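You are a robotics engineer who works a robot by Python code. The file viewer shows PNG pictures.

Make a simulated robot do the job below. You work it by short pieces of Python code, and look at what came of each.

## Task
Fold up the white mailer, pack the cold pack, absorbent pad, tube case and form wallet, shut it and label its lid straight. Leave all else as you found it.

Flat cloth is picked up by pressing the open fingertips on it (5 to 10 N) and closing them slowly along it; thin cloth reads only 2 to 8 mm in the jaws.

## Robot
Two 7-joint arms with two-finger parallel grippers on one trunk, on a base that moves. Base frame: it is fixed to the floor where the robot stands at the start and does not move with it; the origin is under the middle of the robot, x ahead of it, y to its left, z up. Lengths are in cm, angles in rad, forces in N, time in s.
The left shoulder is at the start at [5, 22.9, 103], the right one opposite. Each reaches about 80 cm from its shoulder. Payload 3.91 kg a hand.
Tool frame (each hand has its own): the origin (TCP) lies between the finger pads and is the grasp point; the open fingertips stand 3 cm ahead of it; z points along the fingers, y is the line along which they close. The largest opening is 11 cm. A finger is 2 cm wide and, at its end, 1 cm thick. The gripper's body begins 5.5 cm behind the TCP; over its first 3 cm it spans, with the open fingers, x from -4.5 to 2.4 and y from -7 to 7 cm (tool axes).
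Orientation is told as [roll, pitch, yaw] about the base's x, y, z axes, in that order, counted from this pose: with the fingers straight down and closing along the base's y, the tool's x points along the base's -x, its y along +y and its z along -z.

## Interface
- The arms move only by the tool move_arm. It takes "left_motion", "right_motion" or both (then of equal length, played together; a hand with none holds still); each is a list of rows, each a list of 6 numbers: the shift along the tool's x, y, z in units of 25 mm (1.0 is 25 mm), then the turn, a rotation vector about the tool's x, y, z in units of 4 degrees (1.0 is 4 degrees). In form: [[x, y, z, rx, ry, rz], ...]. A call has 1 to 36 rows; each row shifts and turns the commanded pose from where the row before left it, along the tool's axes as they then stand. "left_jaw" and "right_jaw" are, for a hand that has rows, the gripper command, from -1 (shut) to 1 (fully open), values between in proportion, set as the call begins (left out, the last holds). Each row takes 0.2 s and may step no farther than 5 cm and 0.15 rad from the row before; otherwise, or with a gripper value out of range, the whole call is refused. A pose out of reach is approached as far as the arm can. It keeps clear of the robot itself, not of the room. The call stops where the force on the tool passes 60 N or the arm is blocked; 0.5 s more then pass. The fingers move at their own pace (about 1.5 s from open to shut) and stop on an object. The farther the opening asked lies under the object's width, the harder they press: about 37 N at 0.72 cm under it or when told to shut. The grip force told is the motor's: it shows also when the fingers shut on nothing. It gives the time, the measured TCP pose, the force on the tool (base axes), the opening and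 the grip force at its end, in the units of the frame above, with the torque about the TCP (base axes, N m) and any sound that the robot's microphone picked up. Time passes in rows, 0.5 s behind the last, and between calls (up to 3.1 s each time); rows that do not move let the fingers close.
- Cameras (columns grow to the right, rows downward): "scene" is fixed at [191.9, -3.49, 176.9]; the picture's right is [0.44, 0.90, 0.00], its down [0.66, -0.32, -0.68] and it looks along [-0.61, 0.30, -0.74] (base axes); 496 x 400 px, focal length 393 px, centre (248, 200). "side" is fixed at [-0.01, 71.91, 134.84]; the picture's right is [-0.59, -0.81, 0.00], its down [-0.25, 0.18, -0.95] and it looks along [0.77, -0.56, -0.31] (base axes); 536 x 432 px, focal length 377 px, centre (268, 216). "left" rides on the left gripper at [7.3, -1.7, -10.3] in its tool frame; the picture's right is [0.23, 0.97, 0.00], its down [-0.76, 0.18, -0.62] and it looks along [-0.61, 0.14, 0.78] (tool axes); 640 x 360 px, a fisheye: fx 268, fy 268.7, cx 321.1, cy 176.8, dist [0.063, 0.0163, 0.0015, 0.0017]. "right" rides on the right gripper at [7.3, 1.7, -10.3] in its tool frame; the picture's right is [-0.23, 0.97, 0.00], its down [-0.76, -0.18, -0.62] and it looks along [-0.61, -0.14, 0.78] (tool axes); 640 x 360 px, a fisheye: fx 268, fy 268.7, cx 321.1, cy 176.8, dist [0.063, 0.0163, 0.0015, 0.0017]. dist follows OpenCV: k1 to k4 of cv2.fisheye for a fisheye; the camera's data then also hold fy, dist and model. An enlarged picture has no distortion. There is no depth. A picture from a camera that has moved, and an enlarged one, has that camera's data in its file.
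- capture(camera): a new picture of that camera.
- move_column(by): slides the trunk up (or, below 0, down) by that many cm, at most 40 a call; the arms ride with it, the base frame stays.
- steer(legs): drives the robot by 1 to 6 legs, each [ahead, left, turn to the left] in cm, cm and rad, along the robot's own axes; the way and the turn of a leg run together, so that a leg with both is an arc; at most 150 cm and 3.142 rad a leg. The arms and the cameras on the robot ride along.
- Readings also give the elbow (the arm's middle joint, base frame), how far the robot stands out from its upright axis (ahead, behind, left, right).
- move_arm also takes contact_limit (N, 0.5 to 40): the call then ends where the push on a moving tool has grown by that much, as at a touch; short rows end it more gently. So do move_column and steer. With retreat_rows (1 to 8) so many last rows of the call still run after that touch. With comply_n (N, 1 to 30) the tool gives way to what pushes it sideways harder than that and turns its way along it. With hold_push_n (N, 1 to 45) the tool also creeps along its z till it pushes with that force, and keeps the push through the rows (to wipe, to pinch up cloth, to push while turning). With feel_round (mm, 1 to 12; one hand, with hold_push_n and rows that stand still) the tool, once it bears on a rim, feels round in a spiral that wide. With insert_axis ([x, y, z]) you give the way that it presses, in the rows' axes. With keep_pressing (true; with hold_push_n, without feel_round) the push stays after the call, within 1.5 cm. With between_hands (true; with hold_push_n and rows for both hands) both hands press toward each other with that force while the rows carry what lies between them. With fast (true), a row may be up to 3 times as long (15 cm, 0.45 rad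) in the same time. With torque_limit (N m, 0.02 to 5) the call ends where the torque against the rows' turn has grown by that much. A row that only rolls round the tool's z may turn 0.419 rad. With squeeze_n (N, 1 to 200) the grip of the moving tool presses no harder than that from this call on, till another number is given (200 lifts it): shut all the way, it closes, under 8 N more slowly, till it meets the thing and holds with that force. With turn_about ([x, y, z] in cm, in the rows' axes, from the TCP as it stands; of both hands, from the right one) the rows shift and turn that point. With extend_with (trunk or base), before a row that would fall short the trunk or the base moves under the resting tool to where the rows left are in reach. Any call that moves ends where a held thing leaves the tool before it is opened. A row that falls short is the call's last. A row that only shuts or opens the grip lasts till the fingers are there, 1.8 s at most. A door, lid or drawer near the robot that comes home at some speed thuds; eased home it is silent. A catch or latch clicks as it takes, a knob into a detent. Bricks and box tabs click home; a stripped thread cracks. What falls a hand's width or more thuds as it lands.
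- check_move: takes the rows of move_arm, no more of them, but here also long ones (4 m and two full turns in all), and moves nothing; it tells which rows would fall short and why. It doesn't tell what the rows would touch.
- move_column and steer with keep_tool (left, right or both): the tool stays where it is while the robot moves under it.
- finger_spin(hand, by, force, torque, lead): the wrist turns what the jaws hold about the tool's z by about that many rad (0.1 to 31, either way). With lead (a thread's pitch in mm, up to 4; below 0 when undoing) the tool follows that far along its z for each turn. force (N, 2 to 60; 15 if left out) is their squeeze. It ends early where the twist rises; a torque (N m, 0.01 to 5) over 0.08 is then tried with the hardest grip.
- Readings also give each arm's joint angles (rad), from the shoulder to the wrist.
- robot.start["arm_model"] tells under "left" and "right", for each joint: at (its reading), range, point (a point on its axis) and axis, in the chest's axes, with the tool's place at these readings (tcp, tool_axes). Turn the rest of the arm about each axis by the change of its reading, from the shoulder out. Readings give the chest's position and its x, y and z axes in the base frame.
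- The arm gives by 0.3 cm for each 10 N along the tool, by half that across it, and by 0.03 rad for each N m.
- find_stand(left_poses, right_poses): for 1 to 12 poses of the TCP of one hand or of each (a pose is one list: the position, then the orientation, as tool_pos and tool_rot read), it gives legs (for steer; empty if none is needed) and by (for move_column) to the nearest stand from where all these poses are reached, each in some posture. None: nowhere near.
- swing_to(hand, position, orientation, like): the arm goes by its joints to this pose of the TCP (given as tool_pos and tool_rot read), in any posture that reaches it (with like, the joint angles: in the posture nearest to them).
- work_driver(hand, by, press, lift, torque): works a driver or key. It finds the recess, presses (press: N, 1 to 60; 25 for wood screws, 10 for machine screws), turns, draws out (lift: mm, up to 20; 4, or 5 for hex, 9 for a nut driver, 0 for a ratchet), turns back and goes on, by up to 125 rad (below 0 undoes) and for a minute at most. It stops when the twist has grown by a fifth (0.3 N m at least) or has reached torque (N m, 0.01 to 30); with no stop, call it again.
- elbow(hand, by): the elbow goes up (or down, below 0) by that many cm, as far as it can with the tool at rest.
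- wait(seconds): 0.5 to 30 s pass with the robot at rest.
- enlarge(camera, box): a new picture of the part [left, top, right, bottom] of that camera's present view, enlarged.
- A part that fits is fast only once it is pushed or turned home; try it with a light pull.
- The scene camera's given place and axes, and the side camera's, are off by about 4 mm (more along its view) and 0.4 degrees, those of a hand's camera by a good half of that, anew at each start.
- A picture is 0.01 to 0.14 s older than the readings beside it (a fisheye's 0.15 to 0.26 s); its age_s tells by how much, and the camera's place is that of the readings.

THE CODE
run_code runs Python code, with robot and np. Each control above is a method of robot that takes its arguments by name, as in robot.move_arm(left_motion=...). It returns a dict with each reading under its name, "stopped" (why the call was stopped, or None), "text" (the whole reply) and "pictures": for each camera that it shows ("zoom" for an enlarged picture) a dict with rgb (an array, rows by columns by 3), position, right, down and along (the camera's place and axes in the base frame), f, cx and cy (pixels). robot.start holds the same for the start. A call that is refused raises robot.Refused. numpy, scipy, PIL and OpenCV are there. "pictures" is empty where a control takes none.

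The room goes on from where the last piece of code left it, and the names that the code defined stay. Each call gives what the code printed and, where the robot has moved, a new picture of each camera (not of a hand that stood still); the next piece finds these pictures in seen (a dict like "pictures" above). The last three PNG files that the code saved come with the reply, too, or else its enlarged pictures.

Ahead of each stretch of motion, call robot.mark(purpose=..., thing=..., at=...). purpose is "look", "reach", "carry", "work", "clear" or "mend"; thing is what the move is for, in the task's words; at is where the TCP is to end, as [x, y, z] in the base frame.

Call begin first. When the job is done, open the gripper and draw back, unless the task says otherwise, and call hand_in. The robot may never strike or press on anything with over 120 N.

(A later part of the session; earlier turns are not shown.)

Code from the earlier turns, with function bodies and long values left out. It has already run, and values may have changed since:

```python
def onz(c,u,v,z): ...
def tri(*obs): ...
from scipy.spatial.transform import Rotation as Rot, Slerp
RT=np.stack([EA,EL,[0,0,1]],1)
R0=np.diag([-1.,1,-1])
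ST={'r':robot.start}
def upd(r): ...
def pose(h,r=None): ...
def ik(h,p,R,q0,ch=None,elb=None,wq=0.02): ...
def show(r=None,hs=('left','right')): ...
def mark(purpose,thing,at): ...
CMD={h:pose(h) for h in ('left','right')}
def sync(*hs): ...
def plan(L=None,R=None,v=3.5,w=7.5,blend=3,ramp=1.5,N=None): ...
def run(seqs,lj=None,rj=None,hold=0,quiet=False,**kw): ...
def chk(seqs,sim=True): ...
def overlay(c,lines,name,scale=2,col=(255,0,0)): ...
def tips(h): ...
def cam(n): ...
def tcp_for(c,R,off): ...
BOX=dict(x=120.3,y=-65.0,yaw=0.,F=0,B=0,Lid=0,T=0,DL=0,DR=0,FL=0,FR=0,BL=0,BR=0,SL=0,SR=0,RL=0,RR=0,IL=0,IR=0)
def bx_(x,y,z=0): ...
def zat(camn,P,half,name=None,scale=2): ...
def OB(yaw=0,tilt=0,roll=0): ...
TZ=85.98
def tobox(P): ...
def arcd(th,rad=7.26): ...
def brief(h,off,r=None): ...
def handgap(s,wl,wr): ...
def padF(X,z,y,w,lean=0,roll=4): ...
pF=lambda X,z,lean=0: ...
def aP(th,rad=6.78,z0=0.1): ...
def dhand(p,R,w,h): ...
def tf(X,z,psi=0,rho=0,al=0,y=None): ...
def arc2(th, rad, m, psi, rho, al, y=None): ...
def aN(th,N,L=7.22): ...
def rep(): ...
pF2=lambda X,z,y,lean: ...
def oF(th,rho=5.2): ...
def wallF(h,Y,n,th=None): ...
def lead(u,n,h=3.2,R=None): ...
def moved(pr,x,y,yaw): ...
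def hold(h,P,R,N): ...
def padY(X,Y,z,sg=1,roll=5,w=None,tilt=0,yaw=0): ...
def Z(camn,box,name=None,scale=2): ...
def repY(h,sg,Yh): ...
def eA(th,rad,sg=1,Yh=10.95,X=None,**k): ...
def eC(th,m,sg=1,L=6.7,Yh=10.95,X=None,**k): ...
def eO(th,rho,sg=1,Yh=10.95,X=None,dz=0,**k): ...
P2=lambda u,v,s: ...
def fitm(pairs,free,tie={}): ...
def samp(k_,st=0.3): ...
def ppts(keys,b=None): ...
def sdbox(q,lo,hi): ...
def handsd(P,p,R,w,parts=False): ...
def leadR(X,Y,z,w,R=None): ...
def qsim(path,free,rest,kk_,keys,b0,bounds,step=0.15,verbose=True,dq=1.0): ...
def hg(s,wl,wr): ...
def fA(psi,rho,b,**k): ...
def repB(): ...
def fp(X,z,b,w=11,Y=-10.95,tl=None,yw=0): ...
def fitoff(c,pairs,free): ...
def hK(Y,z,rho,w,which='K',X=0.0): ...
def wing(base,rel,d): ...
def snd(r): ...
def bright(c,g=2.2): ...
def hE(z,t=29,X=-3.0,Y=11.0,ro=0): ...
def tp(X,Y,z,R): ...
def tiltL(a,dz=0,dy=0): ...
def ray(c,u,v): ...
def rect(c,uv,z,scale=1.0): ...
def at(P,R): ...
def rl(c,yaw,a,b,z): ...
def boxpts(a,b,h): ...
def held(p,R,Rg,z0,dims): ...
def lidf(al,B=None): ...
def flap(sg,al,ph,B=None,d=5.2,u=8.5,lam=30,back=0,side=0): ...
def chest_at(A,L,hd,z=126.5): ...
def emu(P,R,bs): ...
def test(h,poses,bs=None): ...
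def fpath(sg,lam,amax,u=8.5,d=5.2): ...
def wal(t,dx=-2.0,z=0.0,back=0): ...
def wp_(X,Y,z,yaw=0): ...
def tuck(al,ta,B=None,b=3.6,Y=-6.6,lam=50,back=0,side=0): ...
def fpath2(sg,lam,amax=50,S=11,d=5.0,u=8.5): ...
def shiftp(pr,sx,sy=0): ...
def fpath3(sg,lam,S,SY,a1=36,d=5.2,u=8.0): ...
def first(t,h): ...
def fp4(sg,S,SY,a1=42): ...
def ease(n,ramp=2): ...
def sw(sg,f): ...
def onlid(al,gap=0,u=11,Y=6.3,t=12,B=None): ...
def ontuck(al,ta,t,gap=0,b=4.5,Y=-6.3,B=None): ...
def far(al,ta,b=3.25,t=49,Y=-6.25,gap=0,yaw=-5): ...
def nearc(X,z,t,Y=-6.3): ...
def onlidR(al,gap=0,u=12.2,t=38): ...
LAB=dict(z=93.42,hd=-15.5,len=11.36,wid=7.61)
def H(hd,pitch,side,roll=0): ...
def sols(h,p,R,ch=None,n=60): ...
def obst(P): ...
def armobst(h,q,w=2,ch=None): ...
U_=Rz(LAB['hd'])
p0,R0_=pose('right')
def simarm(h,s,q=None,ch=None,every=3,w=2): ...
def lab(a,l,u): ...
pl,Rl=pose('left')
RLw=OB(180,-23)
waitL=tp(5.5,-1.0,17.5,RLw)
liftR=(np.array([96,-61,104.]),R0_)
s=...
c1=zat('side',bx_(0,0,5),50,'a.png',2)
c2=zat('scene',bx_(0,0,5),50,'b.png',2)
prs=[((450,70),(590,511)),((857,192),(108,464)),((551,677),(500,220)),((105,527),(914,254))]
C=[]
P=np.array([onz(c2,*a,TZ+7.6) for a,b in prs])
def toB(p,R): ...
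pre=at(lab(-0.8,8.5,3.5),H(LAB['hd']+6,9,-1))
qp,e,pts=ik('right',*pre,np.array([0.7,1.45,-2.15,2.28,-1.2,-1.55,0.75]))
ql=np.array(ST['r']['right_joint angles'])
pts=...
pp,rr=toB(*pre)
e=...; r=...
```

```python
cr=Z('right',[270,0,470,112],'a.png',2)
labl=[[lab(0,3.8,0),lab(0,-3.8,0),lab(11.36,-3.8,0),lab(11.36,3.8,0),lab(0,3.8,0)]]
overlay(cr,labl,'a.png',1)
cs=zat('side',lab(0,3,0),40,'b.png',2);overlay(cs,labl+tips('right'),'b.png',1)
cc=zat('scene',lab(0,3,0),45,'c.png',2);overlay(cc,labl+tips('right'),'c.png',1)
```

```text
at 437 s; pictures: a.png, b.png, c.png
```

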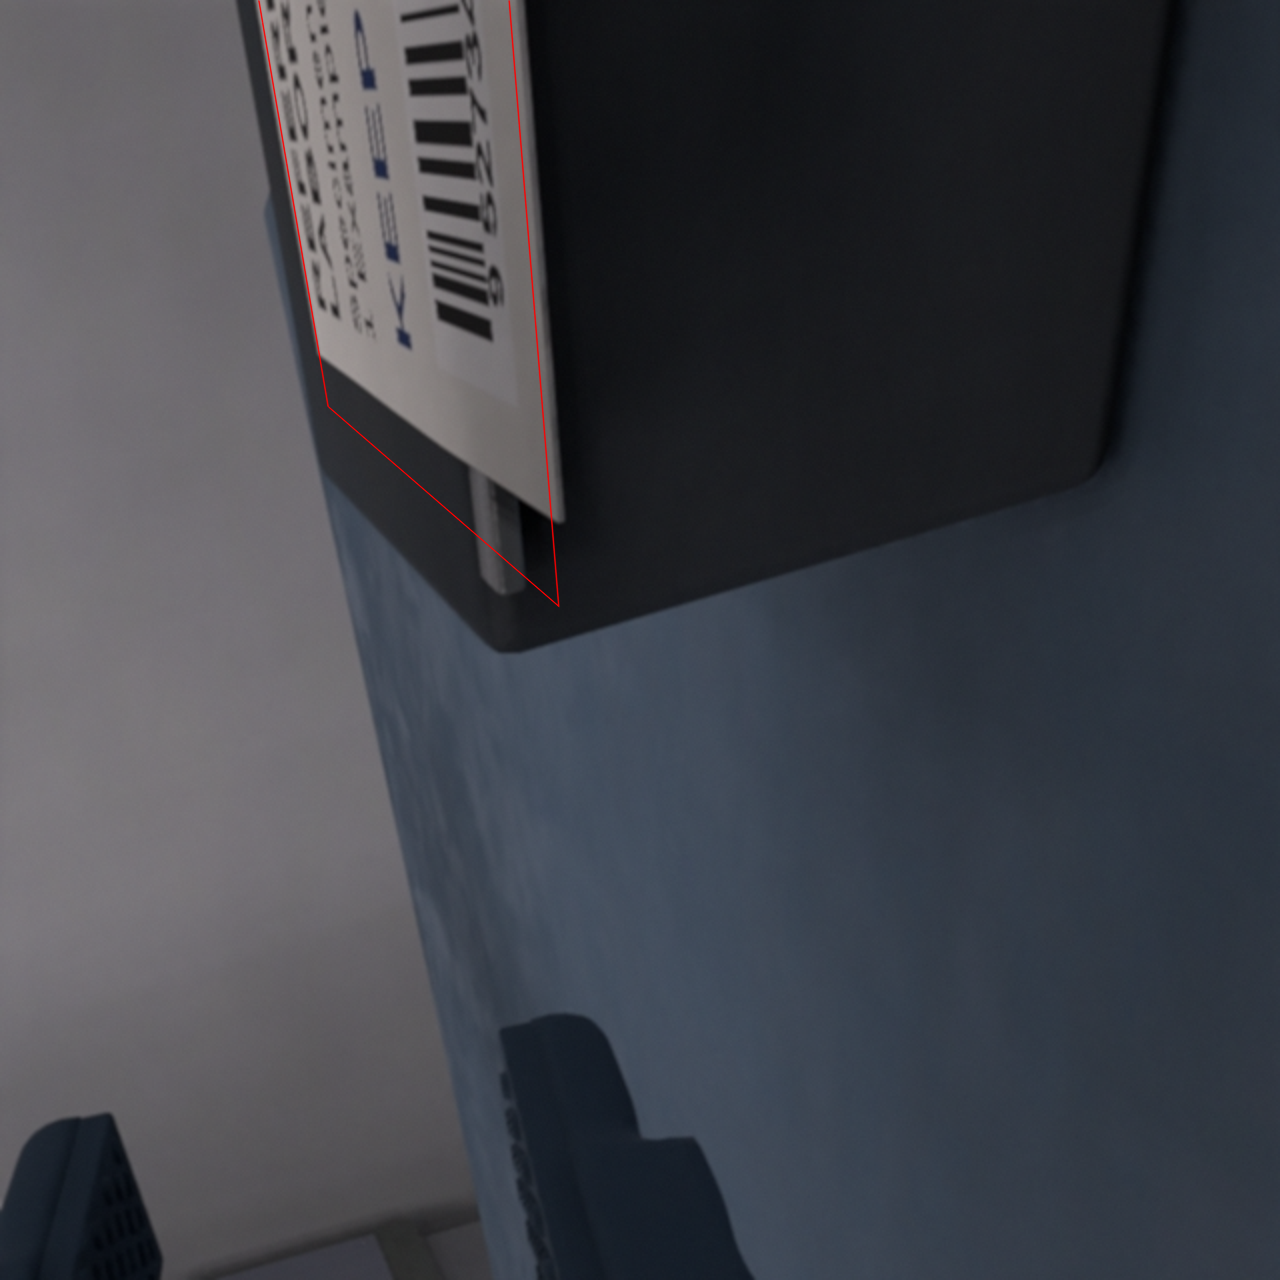

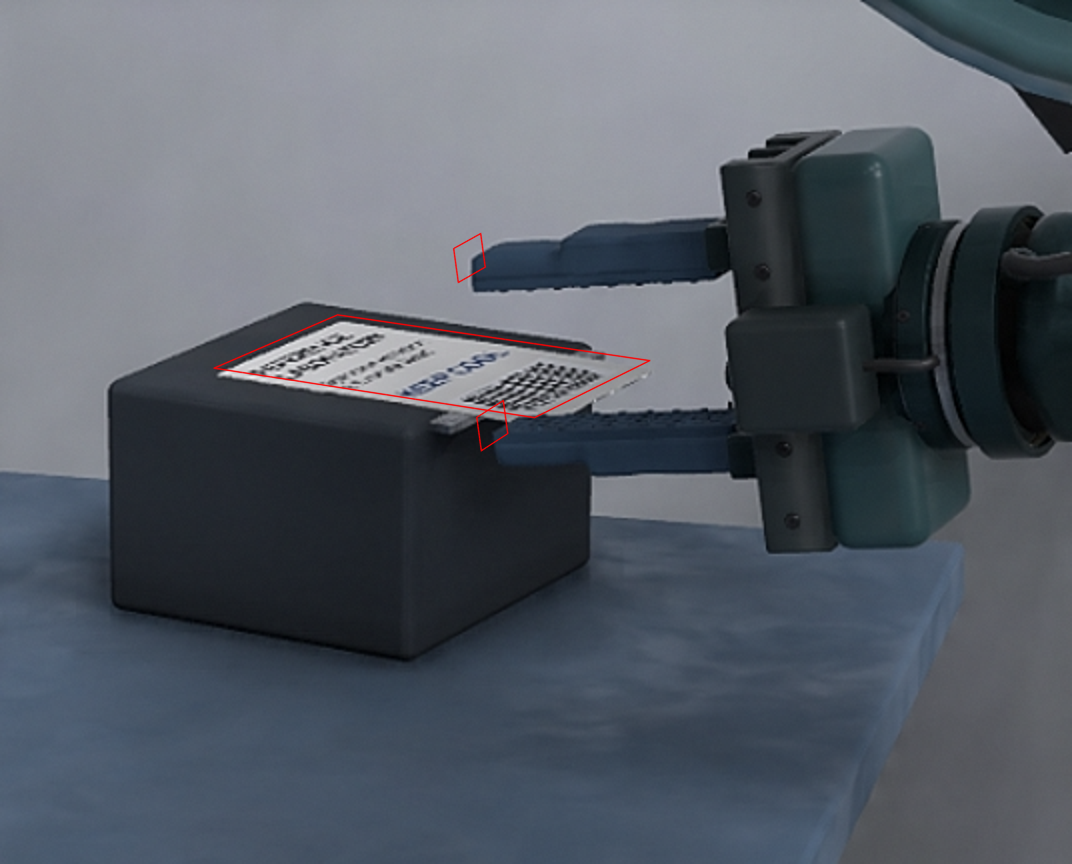

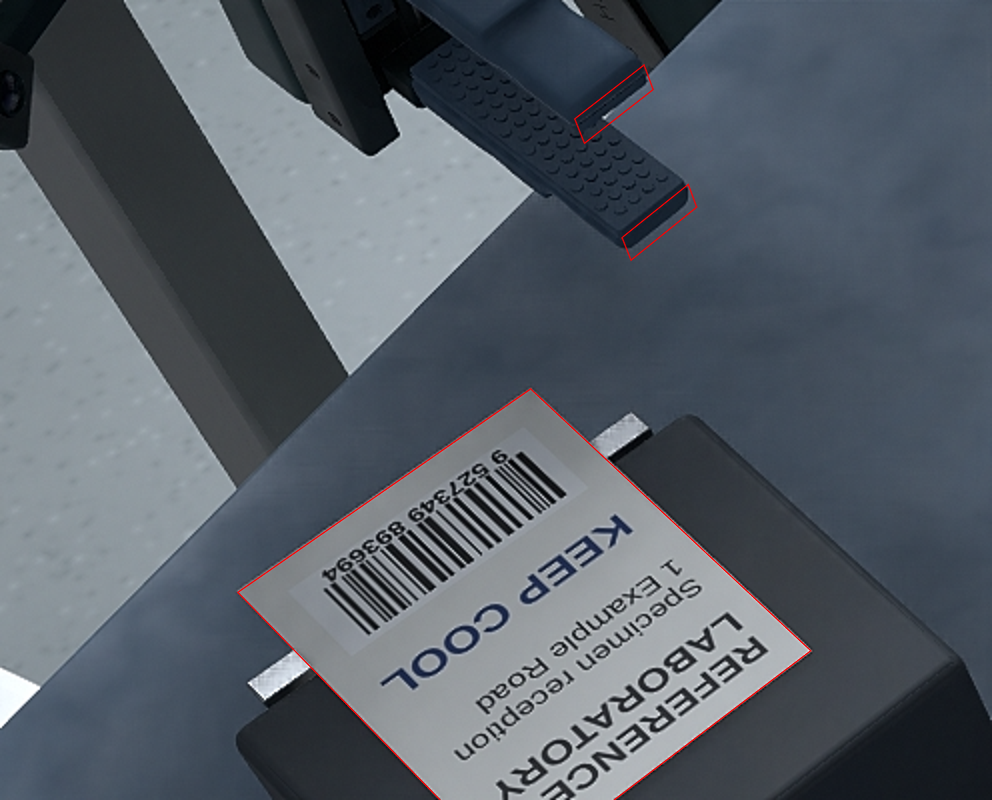

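```python
RL_=H(LAB['hd'],5,-1);grip=at(lab(1.8,0,-0.05),RL_)
s=plan(R=[at(lab(-0.7,4.0,0.1),H(LAB['hd']+2,6,-1))+(2.2,),at(lab(0.4,0.4,-0.05),RL_)+(1.6,),grip+(0.8,)],blend=1.5)
chk(s,False);simarm('right',s['right'],every=2)
mark('reach','label',grip[0])
r=run(s,rj=2.4,hold=1)
p,R=pose('right');print(U_.T@(p+3*R[:,2]-LAB['near']),U_.T@R)
cr=Z('right',[220,40,440,200],'a.png',1.5)
cs=zat('side',lab(0,0,0),30,'b.png',2)
cc=zat('scene',lab(1,0,0),35,'c.png',2);overlay(cc,labl+tips('right'),'c.png',1)
```

```text
9 rows: every row is in reach
   1 tcp [ 75. -84.  96.] q [ 0.6  1.4 -2.1  2.2 -1.2 -1.6  0.8] e 0.0 elb [ 55. -99. 122.] [ 7.  6. 11.  8. 10. 35.] [ 5.  6. 14. 21.  1. 31.]
   3 tcp [ 74. -87.  94.] q [ 0.6  1.4 -2.1  2.1 -1.2 -1.6  0.9] e 0.0 elb [ 56. -99. 121.] [ 5.  4. 11.  8.  9. 37.] [ 3.  4. 13. 19.  1. 34.]
   5 tcp [ 74. -90.  94.] q [ 0.6  1.4 -2.1  2.  -1.2 -1.6  1. ] e 0.0 elb [ 55. -99. 122.] [ 4.  4. 11.  8.  8. 38.] [ 2.  4. 13. 17. -0. 36.]
   7 tcp [ 75. -91.  94.] q [ 0.6  1.5 -2.1  2.  -1.2 -1.6  1. ] e 0.0 elb [ 55. -99. 122.] [ 4.  5. 10.  8.  7. 38.] [ 2.  5. 14. 16. -1. 36.]
   8 tcp [ 76. -91.  94.] q [ 0.6  1.5 -2.1  2.  -1.2 -1.6  1. ] e 0.0 elb [ 55. -99. 122.] [ 4.  5. 10.  8.  7. 38.] [ 2.  5. 14. 15. -2. 36.]
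t 439.3 stopped: None chest [ 47.73 -45.95 126.72] hd 0.2
  right tcp [ 75.53 -90.84  93.42] tip [ 78.4  -91.64  93.14] ytr [ 74.35   0.23 -84.74] F [ 0.6   0.42 -0.3 ] M [-0.02  0.01 -0.01] w 2.42 0.1
     q [ 0.57  1.46 -2.04  2.01 -1.19 -1.57  1.03] elb [ 54.97 -99.44 121.82] clr [93.5 94.2 94.5 95.5]
[ 1.83 -0.04 -0.28] [[-0.   -0.09  1.  ]
 [-1.    0.   -0.  ]
 [-0.   -1.   -0.09]]
Traceback (most recent call last):
  File "code239", line 7, in <module>
    cr=Z('right',[220,40,440,200],'a.png',1.5)
  File "code77", line 3, in Z
    c=_Z0(camn,box,name,scale)
  File "code13", line 65, in Z
    def Z(cam,box,name=None,scale=2): return TT(zoom(cam,box,name,scale))
                                                ~~~~^^^^^^^^^^^^^^^^^^^^
  File "code3", line 34, in zoom
    z['rgb']=np.array(Image.fromarray(z['rgb']).resize((z['rgb'].shape[1]*scale,z['rgb'].shape[0]*scale),Image.BICUBIC))
                      ~~~~~~~~~~~~~~~~~~~~~~~~~~~~~~~~^^^^^^^^^^^^^^^^^^^^^^^^^^^^^^^^^^^^^^^^^^^^^^^^^^^^^^^^^^^^^^^^^
TypeError: 'float' object cannot be interpreted as an integer
at 439 s; pictures: scene, right, side, 849_zoom.png
```

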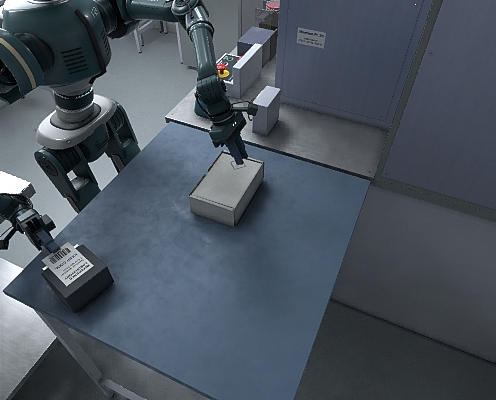

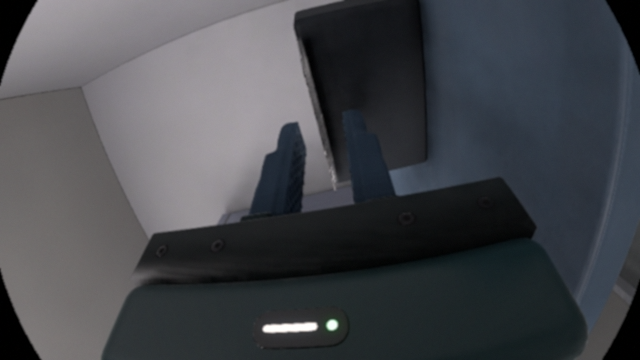

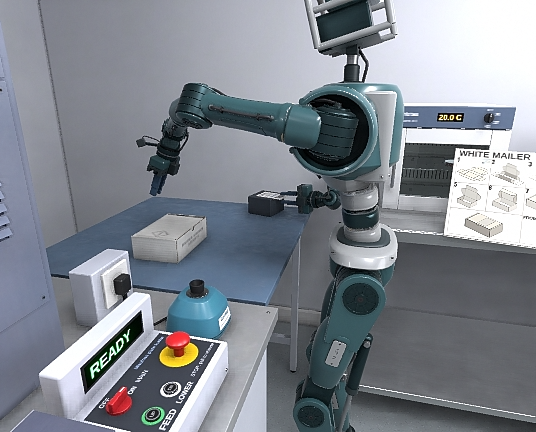

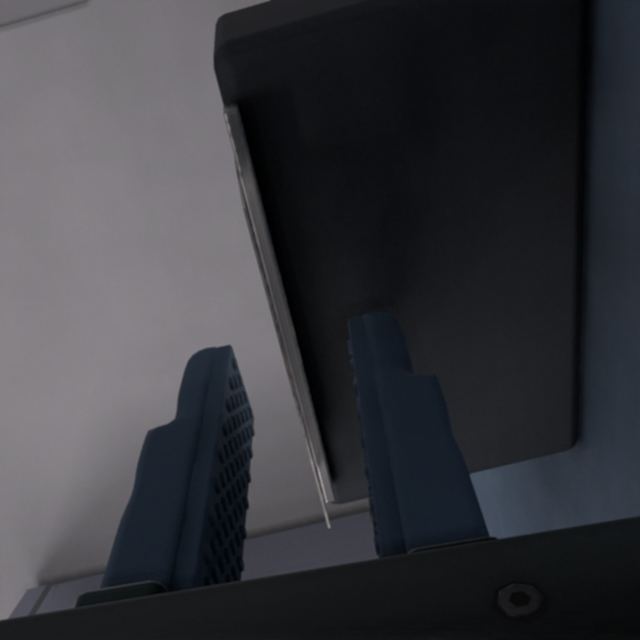

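```python
mark('work','label',grip[0])
r=run({'right':[(CMD['right'][0]+[0,0,0.15],RL_)]*3},rj=0,hold=1)
p,R=pose('right');print(U_.T@(p+3*R[:,2]-LAB['near']))
cr=Z('right',[220,40,440,200],'a.png',1)
cs=zat('side',lab(0,0,0),30,'b.png',2)
cc=zat('scene',lab(3,0,0),35,'c.png',2);overlay(cc,labl+tips('right'),'c.png',1)
```

```text
t 440.2 stopped: None chest [ 47.7  -45.93 126.72] hd 0.2
  right tcp [ 75.45 -90.72  93.87] tip [ 78.33 -91.54  93.64] ytr [ 74.23   0.   -85.6 ] F [ 0.4 -1.1  4.7] M [-0.1  -0.25 -0.04] w 0.0 36.4
     q [ 0.57  1.46 -2.03  2.02 -1.2  -1.58  1.03] elb [ 54.87 -99.44 121.94] clr [93.5 94.2 94.5 95.5]
[1.73 0.04 0.22]
at 440 s; pictures: scene, right, side, a.png, b.png, c.png
```

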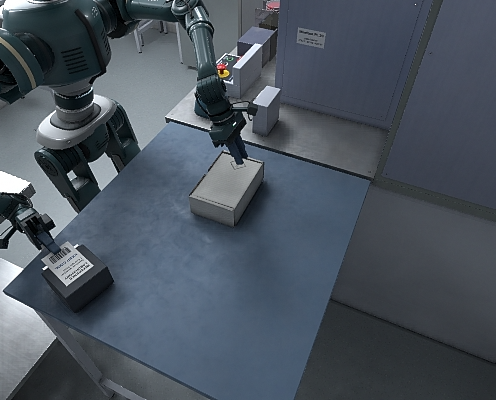

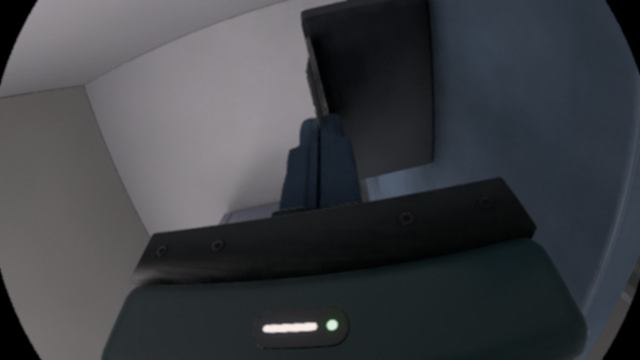

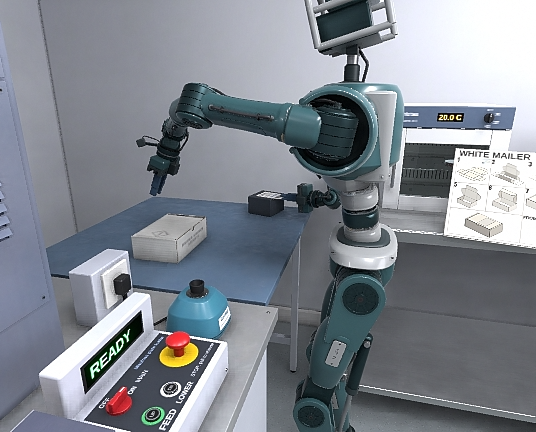

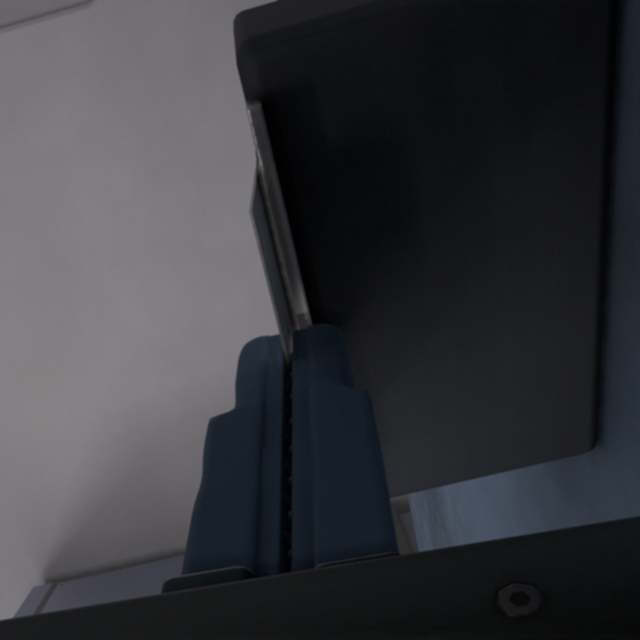

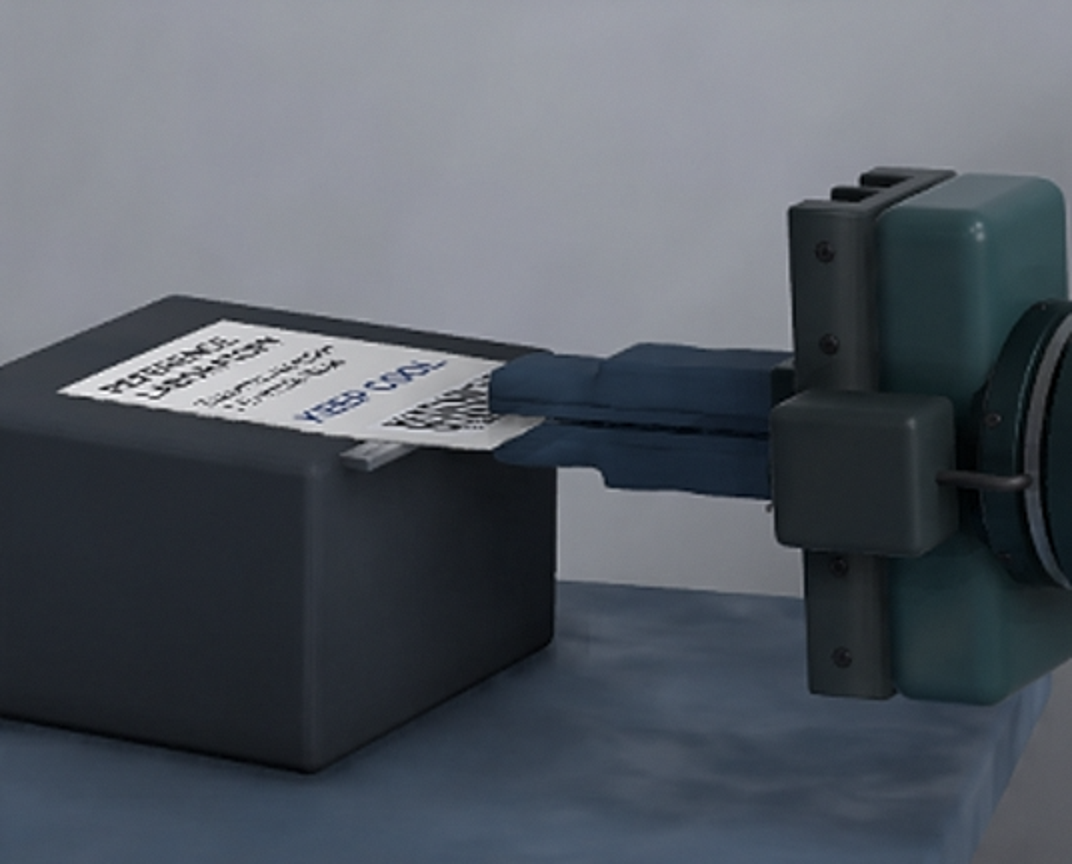

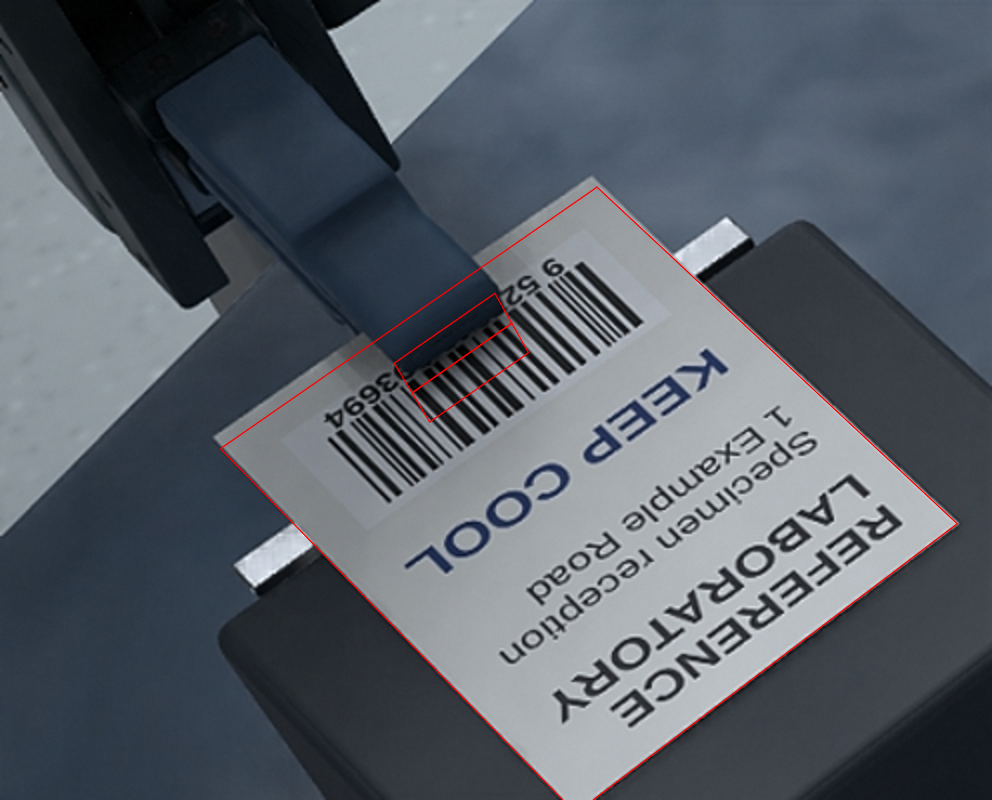

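```python
s=plan(R=[at(lab(1.95,0,2.2),H(LAB['hd'],10,-1)),at(lab(2.2,0.0,5.5),H(LAB['hd'],14,-1))],v=0.5,ramp=0.5)
chk(s,False)
mark('work','label',s['right'][-1][0])
r=run(s,contact_limit=11);print(snd(r))
p,R=pose('right');print(U_.T@(p+3*R[:,2]-LAB['near']))
cs=zat('side',lab(3,0,2),35,'b.png',2)
cc=zat('scene',lab(4,0,2),45,'c.png',2);overlay(cc,labl+tips('right'),'c.png',1)
```

```text
13 rows: every row is in reach
t 443.2 stopped: None chest [ 47.71 -45.94 126.71] hd 0.2
  right tcp [ 76.09 -90.86  99.6 ] tip [ 78.89 -91.64  98.86] ytr [ 74.4   -0.11 -75.69] F [ 0.36 -0.03 -0.4 ] M [-0.03 -0.02 -0.01] w 0.0 35.7
     q [ 0.63  1.77 -1.93  2.29 -1.1  -1.25  0.93] elb [ 49.84 -99.6  129.73] clr [93.5 94.2 94.5 95.5]
[]
[2.29 0.09 5.44]
at 443 s; pictures: scene, right, side, b.png, c.png
```

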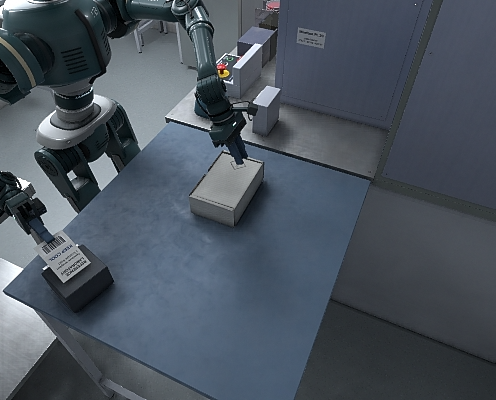

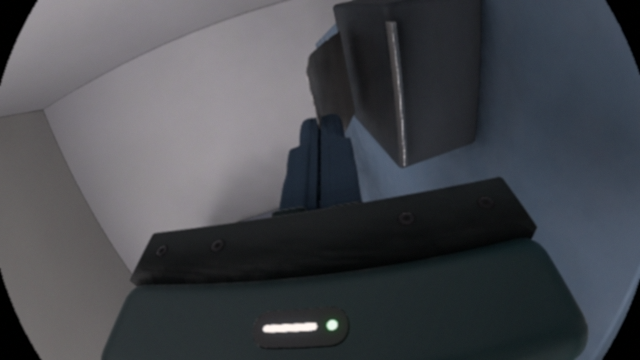

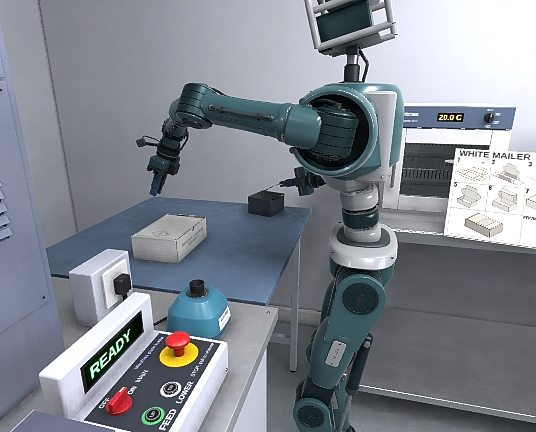

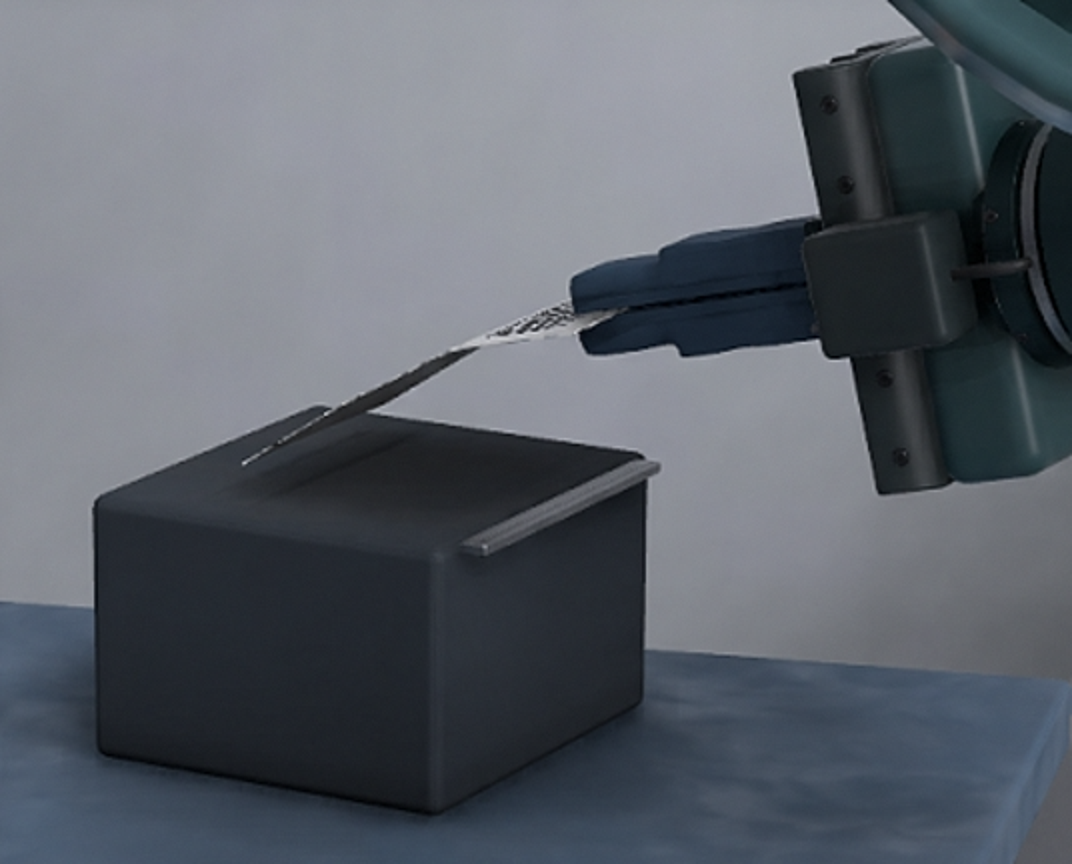

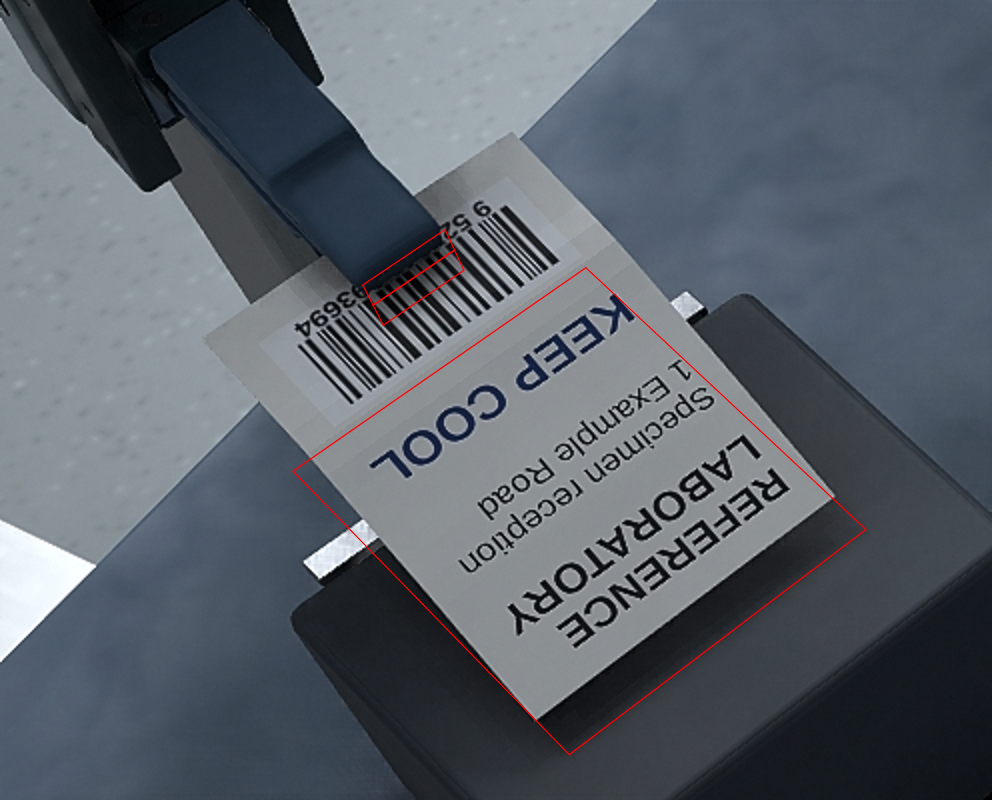

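```python
p,R=pose('right');tip=p+3*R[:,2]
def inhand(P): 
    q=R.T@(np.array(P)-tip);return np.array([q[2],-q[0],-q[1]])  # ahead, left, up
def onplane(c,u,v,P0,n):
    o,d=ray(c,u,v);return o+d*((P0-o)@n)/(d@n)
print('near corners',inhand(onplane(cc,513,131,tip,R[:,1])),inhand(onplane(cc,204,341,tip,R[:,1])))
print('hinge',inhand(onplane(cc,617,240,tip,R[:,1])),inhand(onplane(cc,303,456,tip,R[:,1])))
FL_=onplane(cc,835,497,tip-3.8*R[:,0],R[:,0]);FR_=onplane(cc,536,721,tip+3.8*R[:,0],R[:,0])
print('far',FL_,FR_,U_.T@(FL_-tip),U_.T@(FR_-tip))
q,e=tri((cc,835,497),(cs,242,465));print(q,e,U_.T@(q-tip))
for z in (93.8,94.2,94.6): print(z,U_.T@(onz(cc,835,497,z)-tip),U_.T@(onz(cc,536,721,z)-tip))
```

```text
near corners [-1.67  3.63 -0.  ] [-1.59 -3.99  0.  ]
hinge [ 2.12  3.63 -0.  ] [ 2.1  -4.07  0.  ]
far [ 87.35 -90.07  93.33] [ 84.8  -97.25  92.67] [ 7.73  3.78 -5.53] [ 7.19 -3.82 -6.19]
[ 87.77 -90.32  93.96] [0.02, 0.02] [ 8.21  3.64 -4.9 ]
93.8 [ 8.1   3.68 -5.06] [ 8.09 -3.95 -5.06]
94.2 [ 8.42  3.6  -4.66] [ 8.41 -3.99 -4.66]
94.6 [ 8.74  3.52 -4.26] [ 8.73 -4.03 -4.26]
at 443 s; pictures: none, as the robot has not moved
```

```python
YL=-2.5
RH_=H(BOX['yaw'],14,-1);hov=tp(-2.65,YL+0.18,13.3,RH_)
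s=plan(R=[at(tip+np.array([2.2,2.0,2.4]),H(-13,14,-1))+(1.8,),tp(-5.5,-13,15.8,H(-2,14,-1))+(3.2,),tp(-2.9,YL-0.6,14.6,RH_)+(2.2,),hov+(0.9,)],blend=3,ramp=2.5)
chk(s,False);simarm('right',s['right'],every=3);print(hg(s,1.8,0))
mark('carry','label',hov[0])
r=run(s,hold=2);brief('right',[0,0,3])
def lablines(z=7.4): return [[bx_(x,YL+y,7.3+0.03*x) for x,y in ((-5.7,-3.8),(5.7,-3.8),(5.7,3.8),(-5.7,3.8),(-5.7,-3.8))]]
c1=zat('side',bx_(0,-2,8),42,'a.png',2);c2=zat('scene',bx_(0,-2,8),42,'b.png',2);overlay(c2,lablines(),'b.png',1)
```

```text
22 rows: every row is in reach
   2 tcp [ 78. -89. 101.] q [ 0.7  1.8 -1.9  2.4 -1.  -1.2  0.9] e 0.0 elb [  50. -100.  130.] [13. 14.  6.  7.  9. 37.] [11. 14. 17. 17.  5. 34.]
   5 tcp [ 83. -82. 102.] q [ 0.7  1.6 -1.8  2.4 -0.8 -1.2  0.6] e 0.0 elb [  54. -100.  125.] [14. 18. 10.  7.  9. 29.] [12. 18. 23. 23.  6. 26.]
   8 tcp [ 88. -74. 102.] q [ 0.8  1.3 -1.7  2.4 -0.6 -1.3  0.3] e 0.0 elb [ 61. -98. 119.] [14. 22. 14.  9. 12. 22.] [12. 22. 30. 30.  9. 17.]
   11 tcp [ 93. -67. 102.] q [ 0.9  1.  -1.6  2.3 -0.5 -1.4  0.2] e 0.0 elb [ 68. -93. 115.] [14. 25. 17. 14. 14. 15.] [12. 27. 38. 37. 13.  9.]
   14 tcp [ 97. -59. 102.] q [ 1.   0.7 -1.6  2.1 -0.4 -1.4  0.1] e 0.0 elb [ 73. -88. 112.] [14. 27. 19. 19. 13. 11.] [12. 32. 45. 44. 20.  6.]
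   17 tcp [ 99. -53. 101.] q [ 1.   0.5 -1.6  1.9 -0.4 -1.4  0.1] e 0.0 elb [ 76. -83. 111.] [13. 27. 19. 24. 12.  9.] [11. 35. 49. 49. 25.  5.]
   20 tcp [ 99. -51. 100.] q [ 0.9  0.4 -1.6  1.9 -0.4 -1.4  0.1] e 0.0 elb [ 76. -80. 110.] [12. 27. 19. 27. 11.  8.] [10. 36. 51. 52. 27.  4.]
   21 tcp [ 99. -51. 100.] q [ 0.9  0.4 -1.6  1.8 -0.4 -1.4  0.1] e 0.0 elb [ 76. -80. 110.] [12. 27. 19. 27. 11.  7.] [10. 36. 51. 52. 27.  4.]
[44.5 43.6 42.1 39.8 36.8 33.7 30.6 27.6 24.6 21.6 18.7 15.9 13.2 10.9  9.7  9.1  8.1  7.4  7.1  7.2  7.2  7.3]
t 448.1 stopped: None chest [ 47.73 -45.94 126.74] hd 0.2
  right tcp [ 99.48 -50.71  99.91] tip [102.39 -50.67  99.16] ytr [ 90.79  -0.23 -75.57] F [0.5  0.62 0.5 ] M [ 0.    0.   -0.01] w 0.0 36.3
     q [ 0.98  0.44 -1.66  1.85 -0.38 -1.44  0.13] elb [ 76.76 -80.15 110.52] clr [93.5 94.2 94.5 95.5]
right at [-2.65 -2.24 13.18] cmd [-2.65 -2.32 13.3 ] F [0.51 0.61 0.5 ] M [ 0.    0.   -0.01] w 0.0  []
at 448 s; pictures: scene, right, side, a.png, b.png
```

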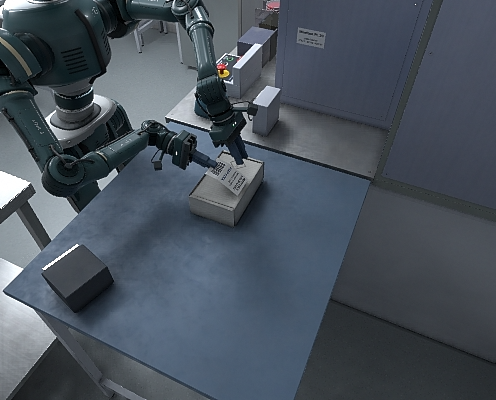

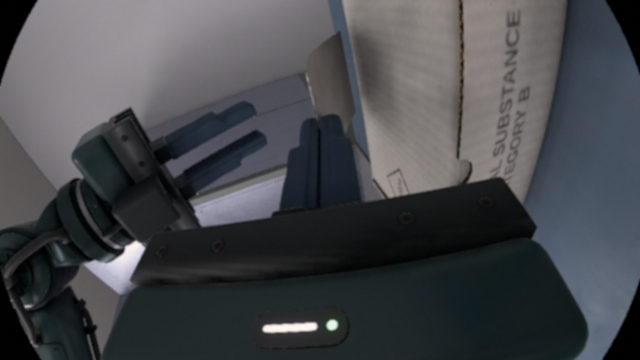

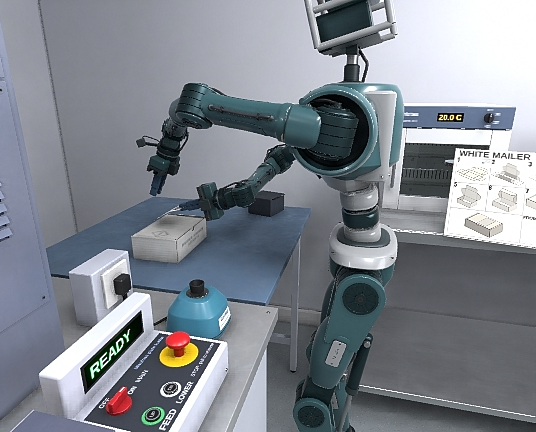

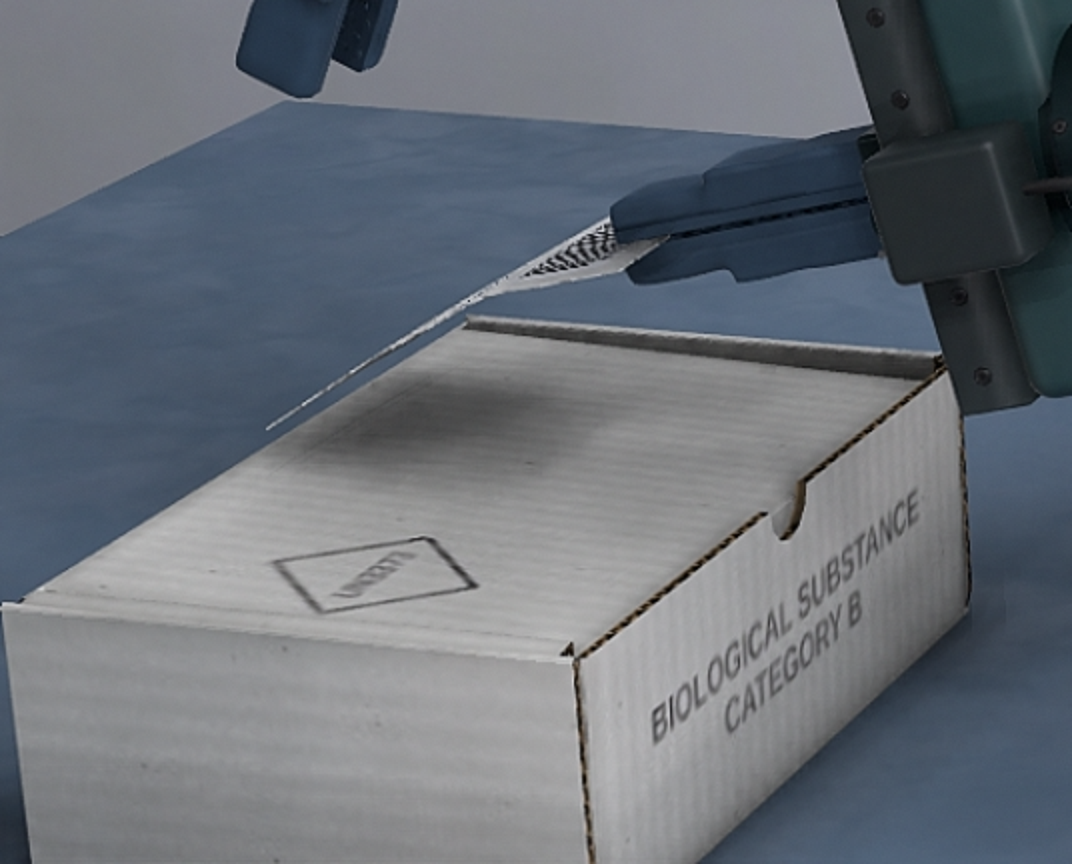

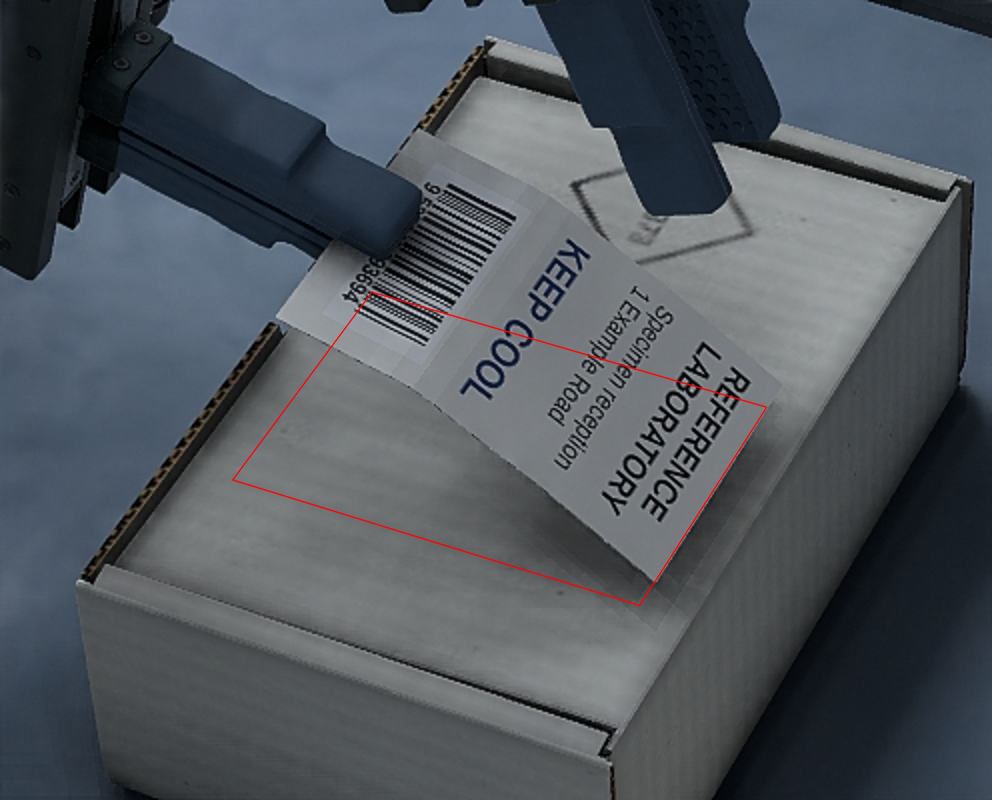

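```python
q,e=tri((c2,783,383),(c1,265,431));print(tobox(q),e)
for z in (8.0,8.3,8.6): print(z,tobox(onz(c2,783,383,TZ+z)),tobox(onz(c2,654,582,TZ+z)))
p,R=pose('right');tip=p+3*R[:,2]
print([tobox(onplane(c2,u,v,tip,R[:,1])) for u,v in ((417,129),(276,318),(531,184),(415,387))])
cl=cam('left');overlay(cl,lablines(),'a.png',2)
```

```text
[6.08 1.55 8.25] [0.03, 0.03]
8.0 [5.96 1.77 8.  ] [ 5.92 -5.9   8.  ]
8.3 [6.08 1.49 8.3 ] [ 6.05 -6.16  8.3 ]
8.6 [6.21 1.2  8.6 ] [ 6.17 -6.41  8.6 ]
[array([-3.9 ,  1.21, 13.49]), array([-3.84, -6.36, 13.51]), array([-0.79,  1.32, 12.69]), array([-0.18, -6.27, 12.56])]
at 448 s; pictures: a.png
```

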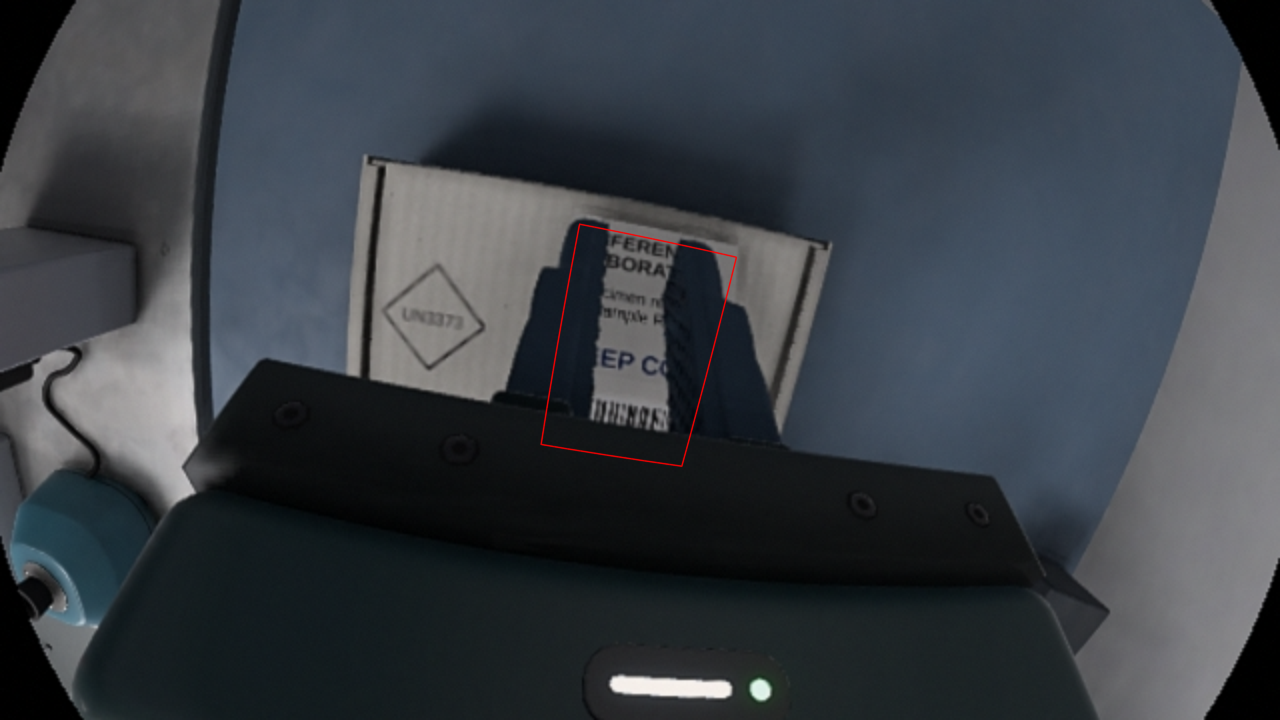

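```python
Yr=YL+0.05
def RHp(p): return H(BOX['yaw'],p,-1)
wR=[tp(-3.02,Yr,12.7,RHp(14)),tp(-3.12,Yr,12.2,RHp(14)),tp(-3.55,Yr,11.3,RHp(15)),tp(-3.87,Yr,10.4,RHp(16)),tp(-4.1,Yr,9.5,RHp(17)),tp(-4.25,Yr,8.72,RHp(18))]
def ltip(X,Y,z,t):
    "left hand, tilt t toward me, its lowest tip edge at box (X,Y,z)"
    R=OB(180,-t);return (tcp_for(bx_(X,Y,z),R,[-0.85,0,2.9]),R)
wL=[ltip(4.3,YL,14.0,23),ltip(4.3,YL,9.3,23)]
s=plan(L=wL,R=wR,v=0.55,blend=0.4,N=11);print(hg(s,3.0,0));chk(s,False)
mark('carry','label',wR[-1][0])
r=run(s,lj=3.0,hold=1);brief('right',[0,0,3]);brief('left',[-0.85,0,2.9])
c1=zat('side',bx_(0,-2,8),42,'a.png',2);c2=zat('scene',bx_(0,-2,8),42,'b.png',2);overlay(c2,lablines(),'b.png',1)
```

```text
[7.6 7.6 7.5 7.4 7.4 7.4 7.2 6.9 6.7 6.4 6.3]
11 rows: every row is in reach
t 450.6 stopped: None chest [ 47.73 -45.95 126.74] hd 0.2
  left tcp [108.91 -50.79  98.24] tip [110.07 -50.77  95.47] ytr [-179.42  -22.69   -0.11] F [-1.02 -0.46 -0.4 ] M [ 0.04 -0.01 -0.03] w 3.02 0.1
     q [ 1.59 -0.16 -2.1   0.85 -1.57  0.98  1.12] elb [ 83.04 -29.49 126.22] clr [93.5 94.2 94.5 95.5]
  right tcp [ 97.77 -50.81  95.7 ] tip [100.62 -50.77  94.75] ytr [ 90.79  -0.11 -71.62] F [1.17 0.33 0.1 ] M [ 0.09 -0.02 -0.07] w 0.0 35.9
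     q [ 0.91  0.43 -1.68  1.8  -0.39 -1.41  0.16] elb [ 75.55 -79.96 108.74] clr [93.5 94.2 94.5 95.5]
right at [-4.41 -2.32  8.77] cmd [-4.25 -2.45  8.72] F [1.18 0.32 0.1 ] M [ 0.09 -0.02 -0.07] w 0.0  []
left at [ 4.21 -2.45  9.26] cmd [ 4.3 -2.5  9.3] F [-1.02 -0.45 -0.4 ] M [ 0.04 -0.01 -0.03] w 3.02  []
at 451 s; pictures: scene, right, left, side, a.png, b.png
```

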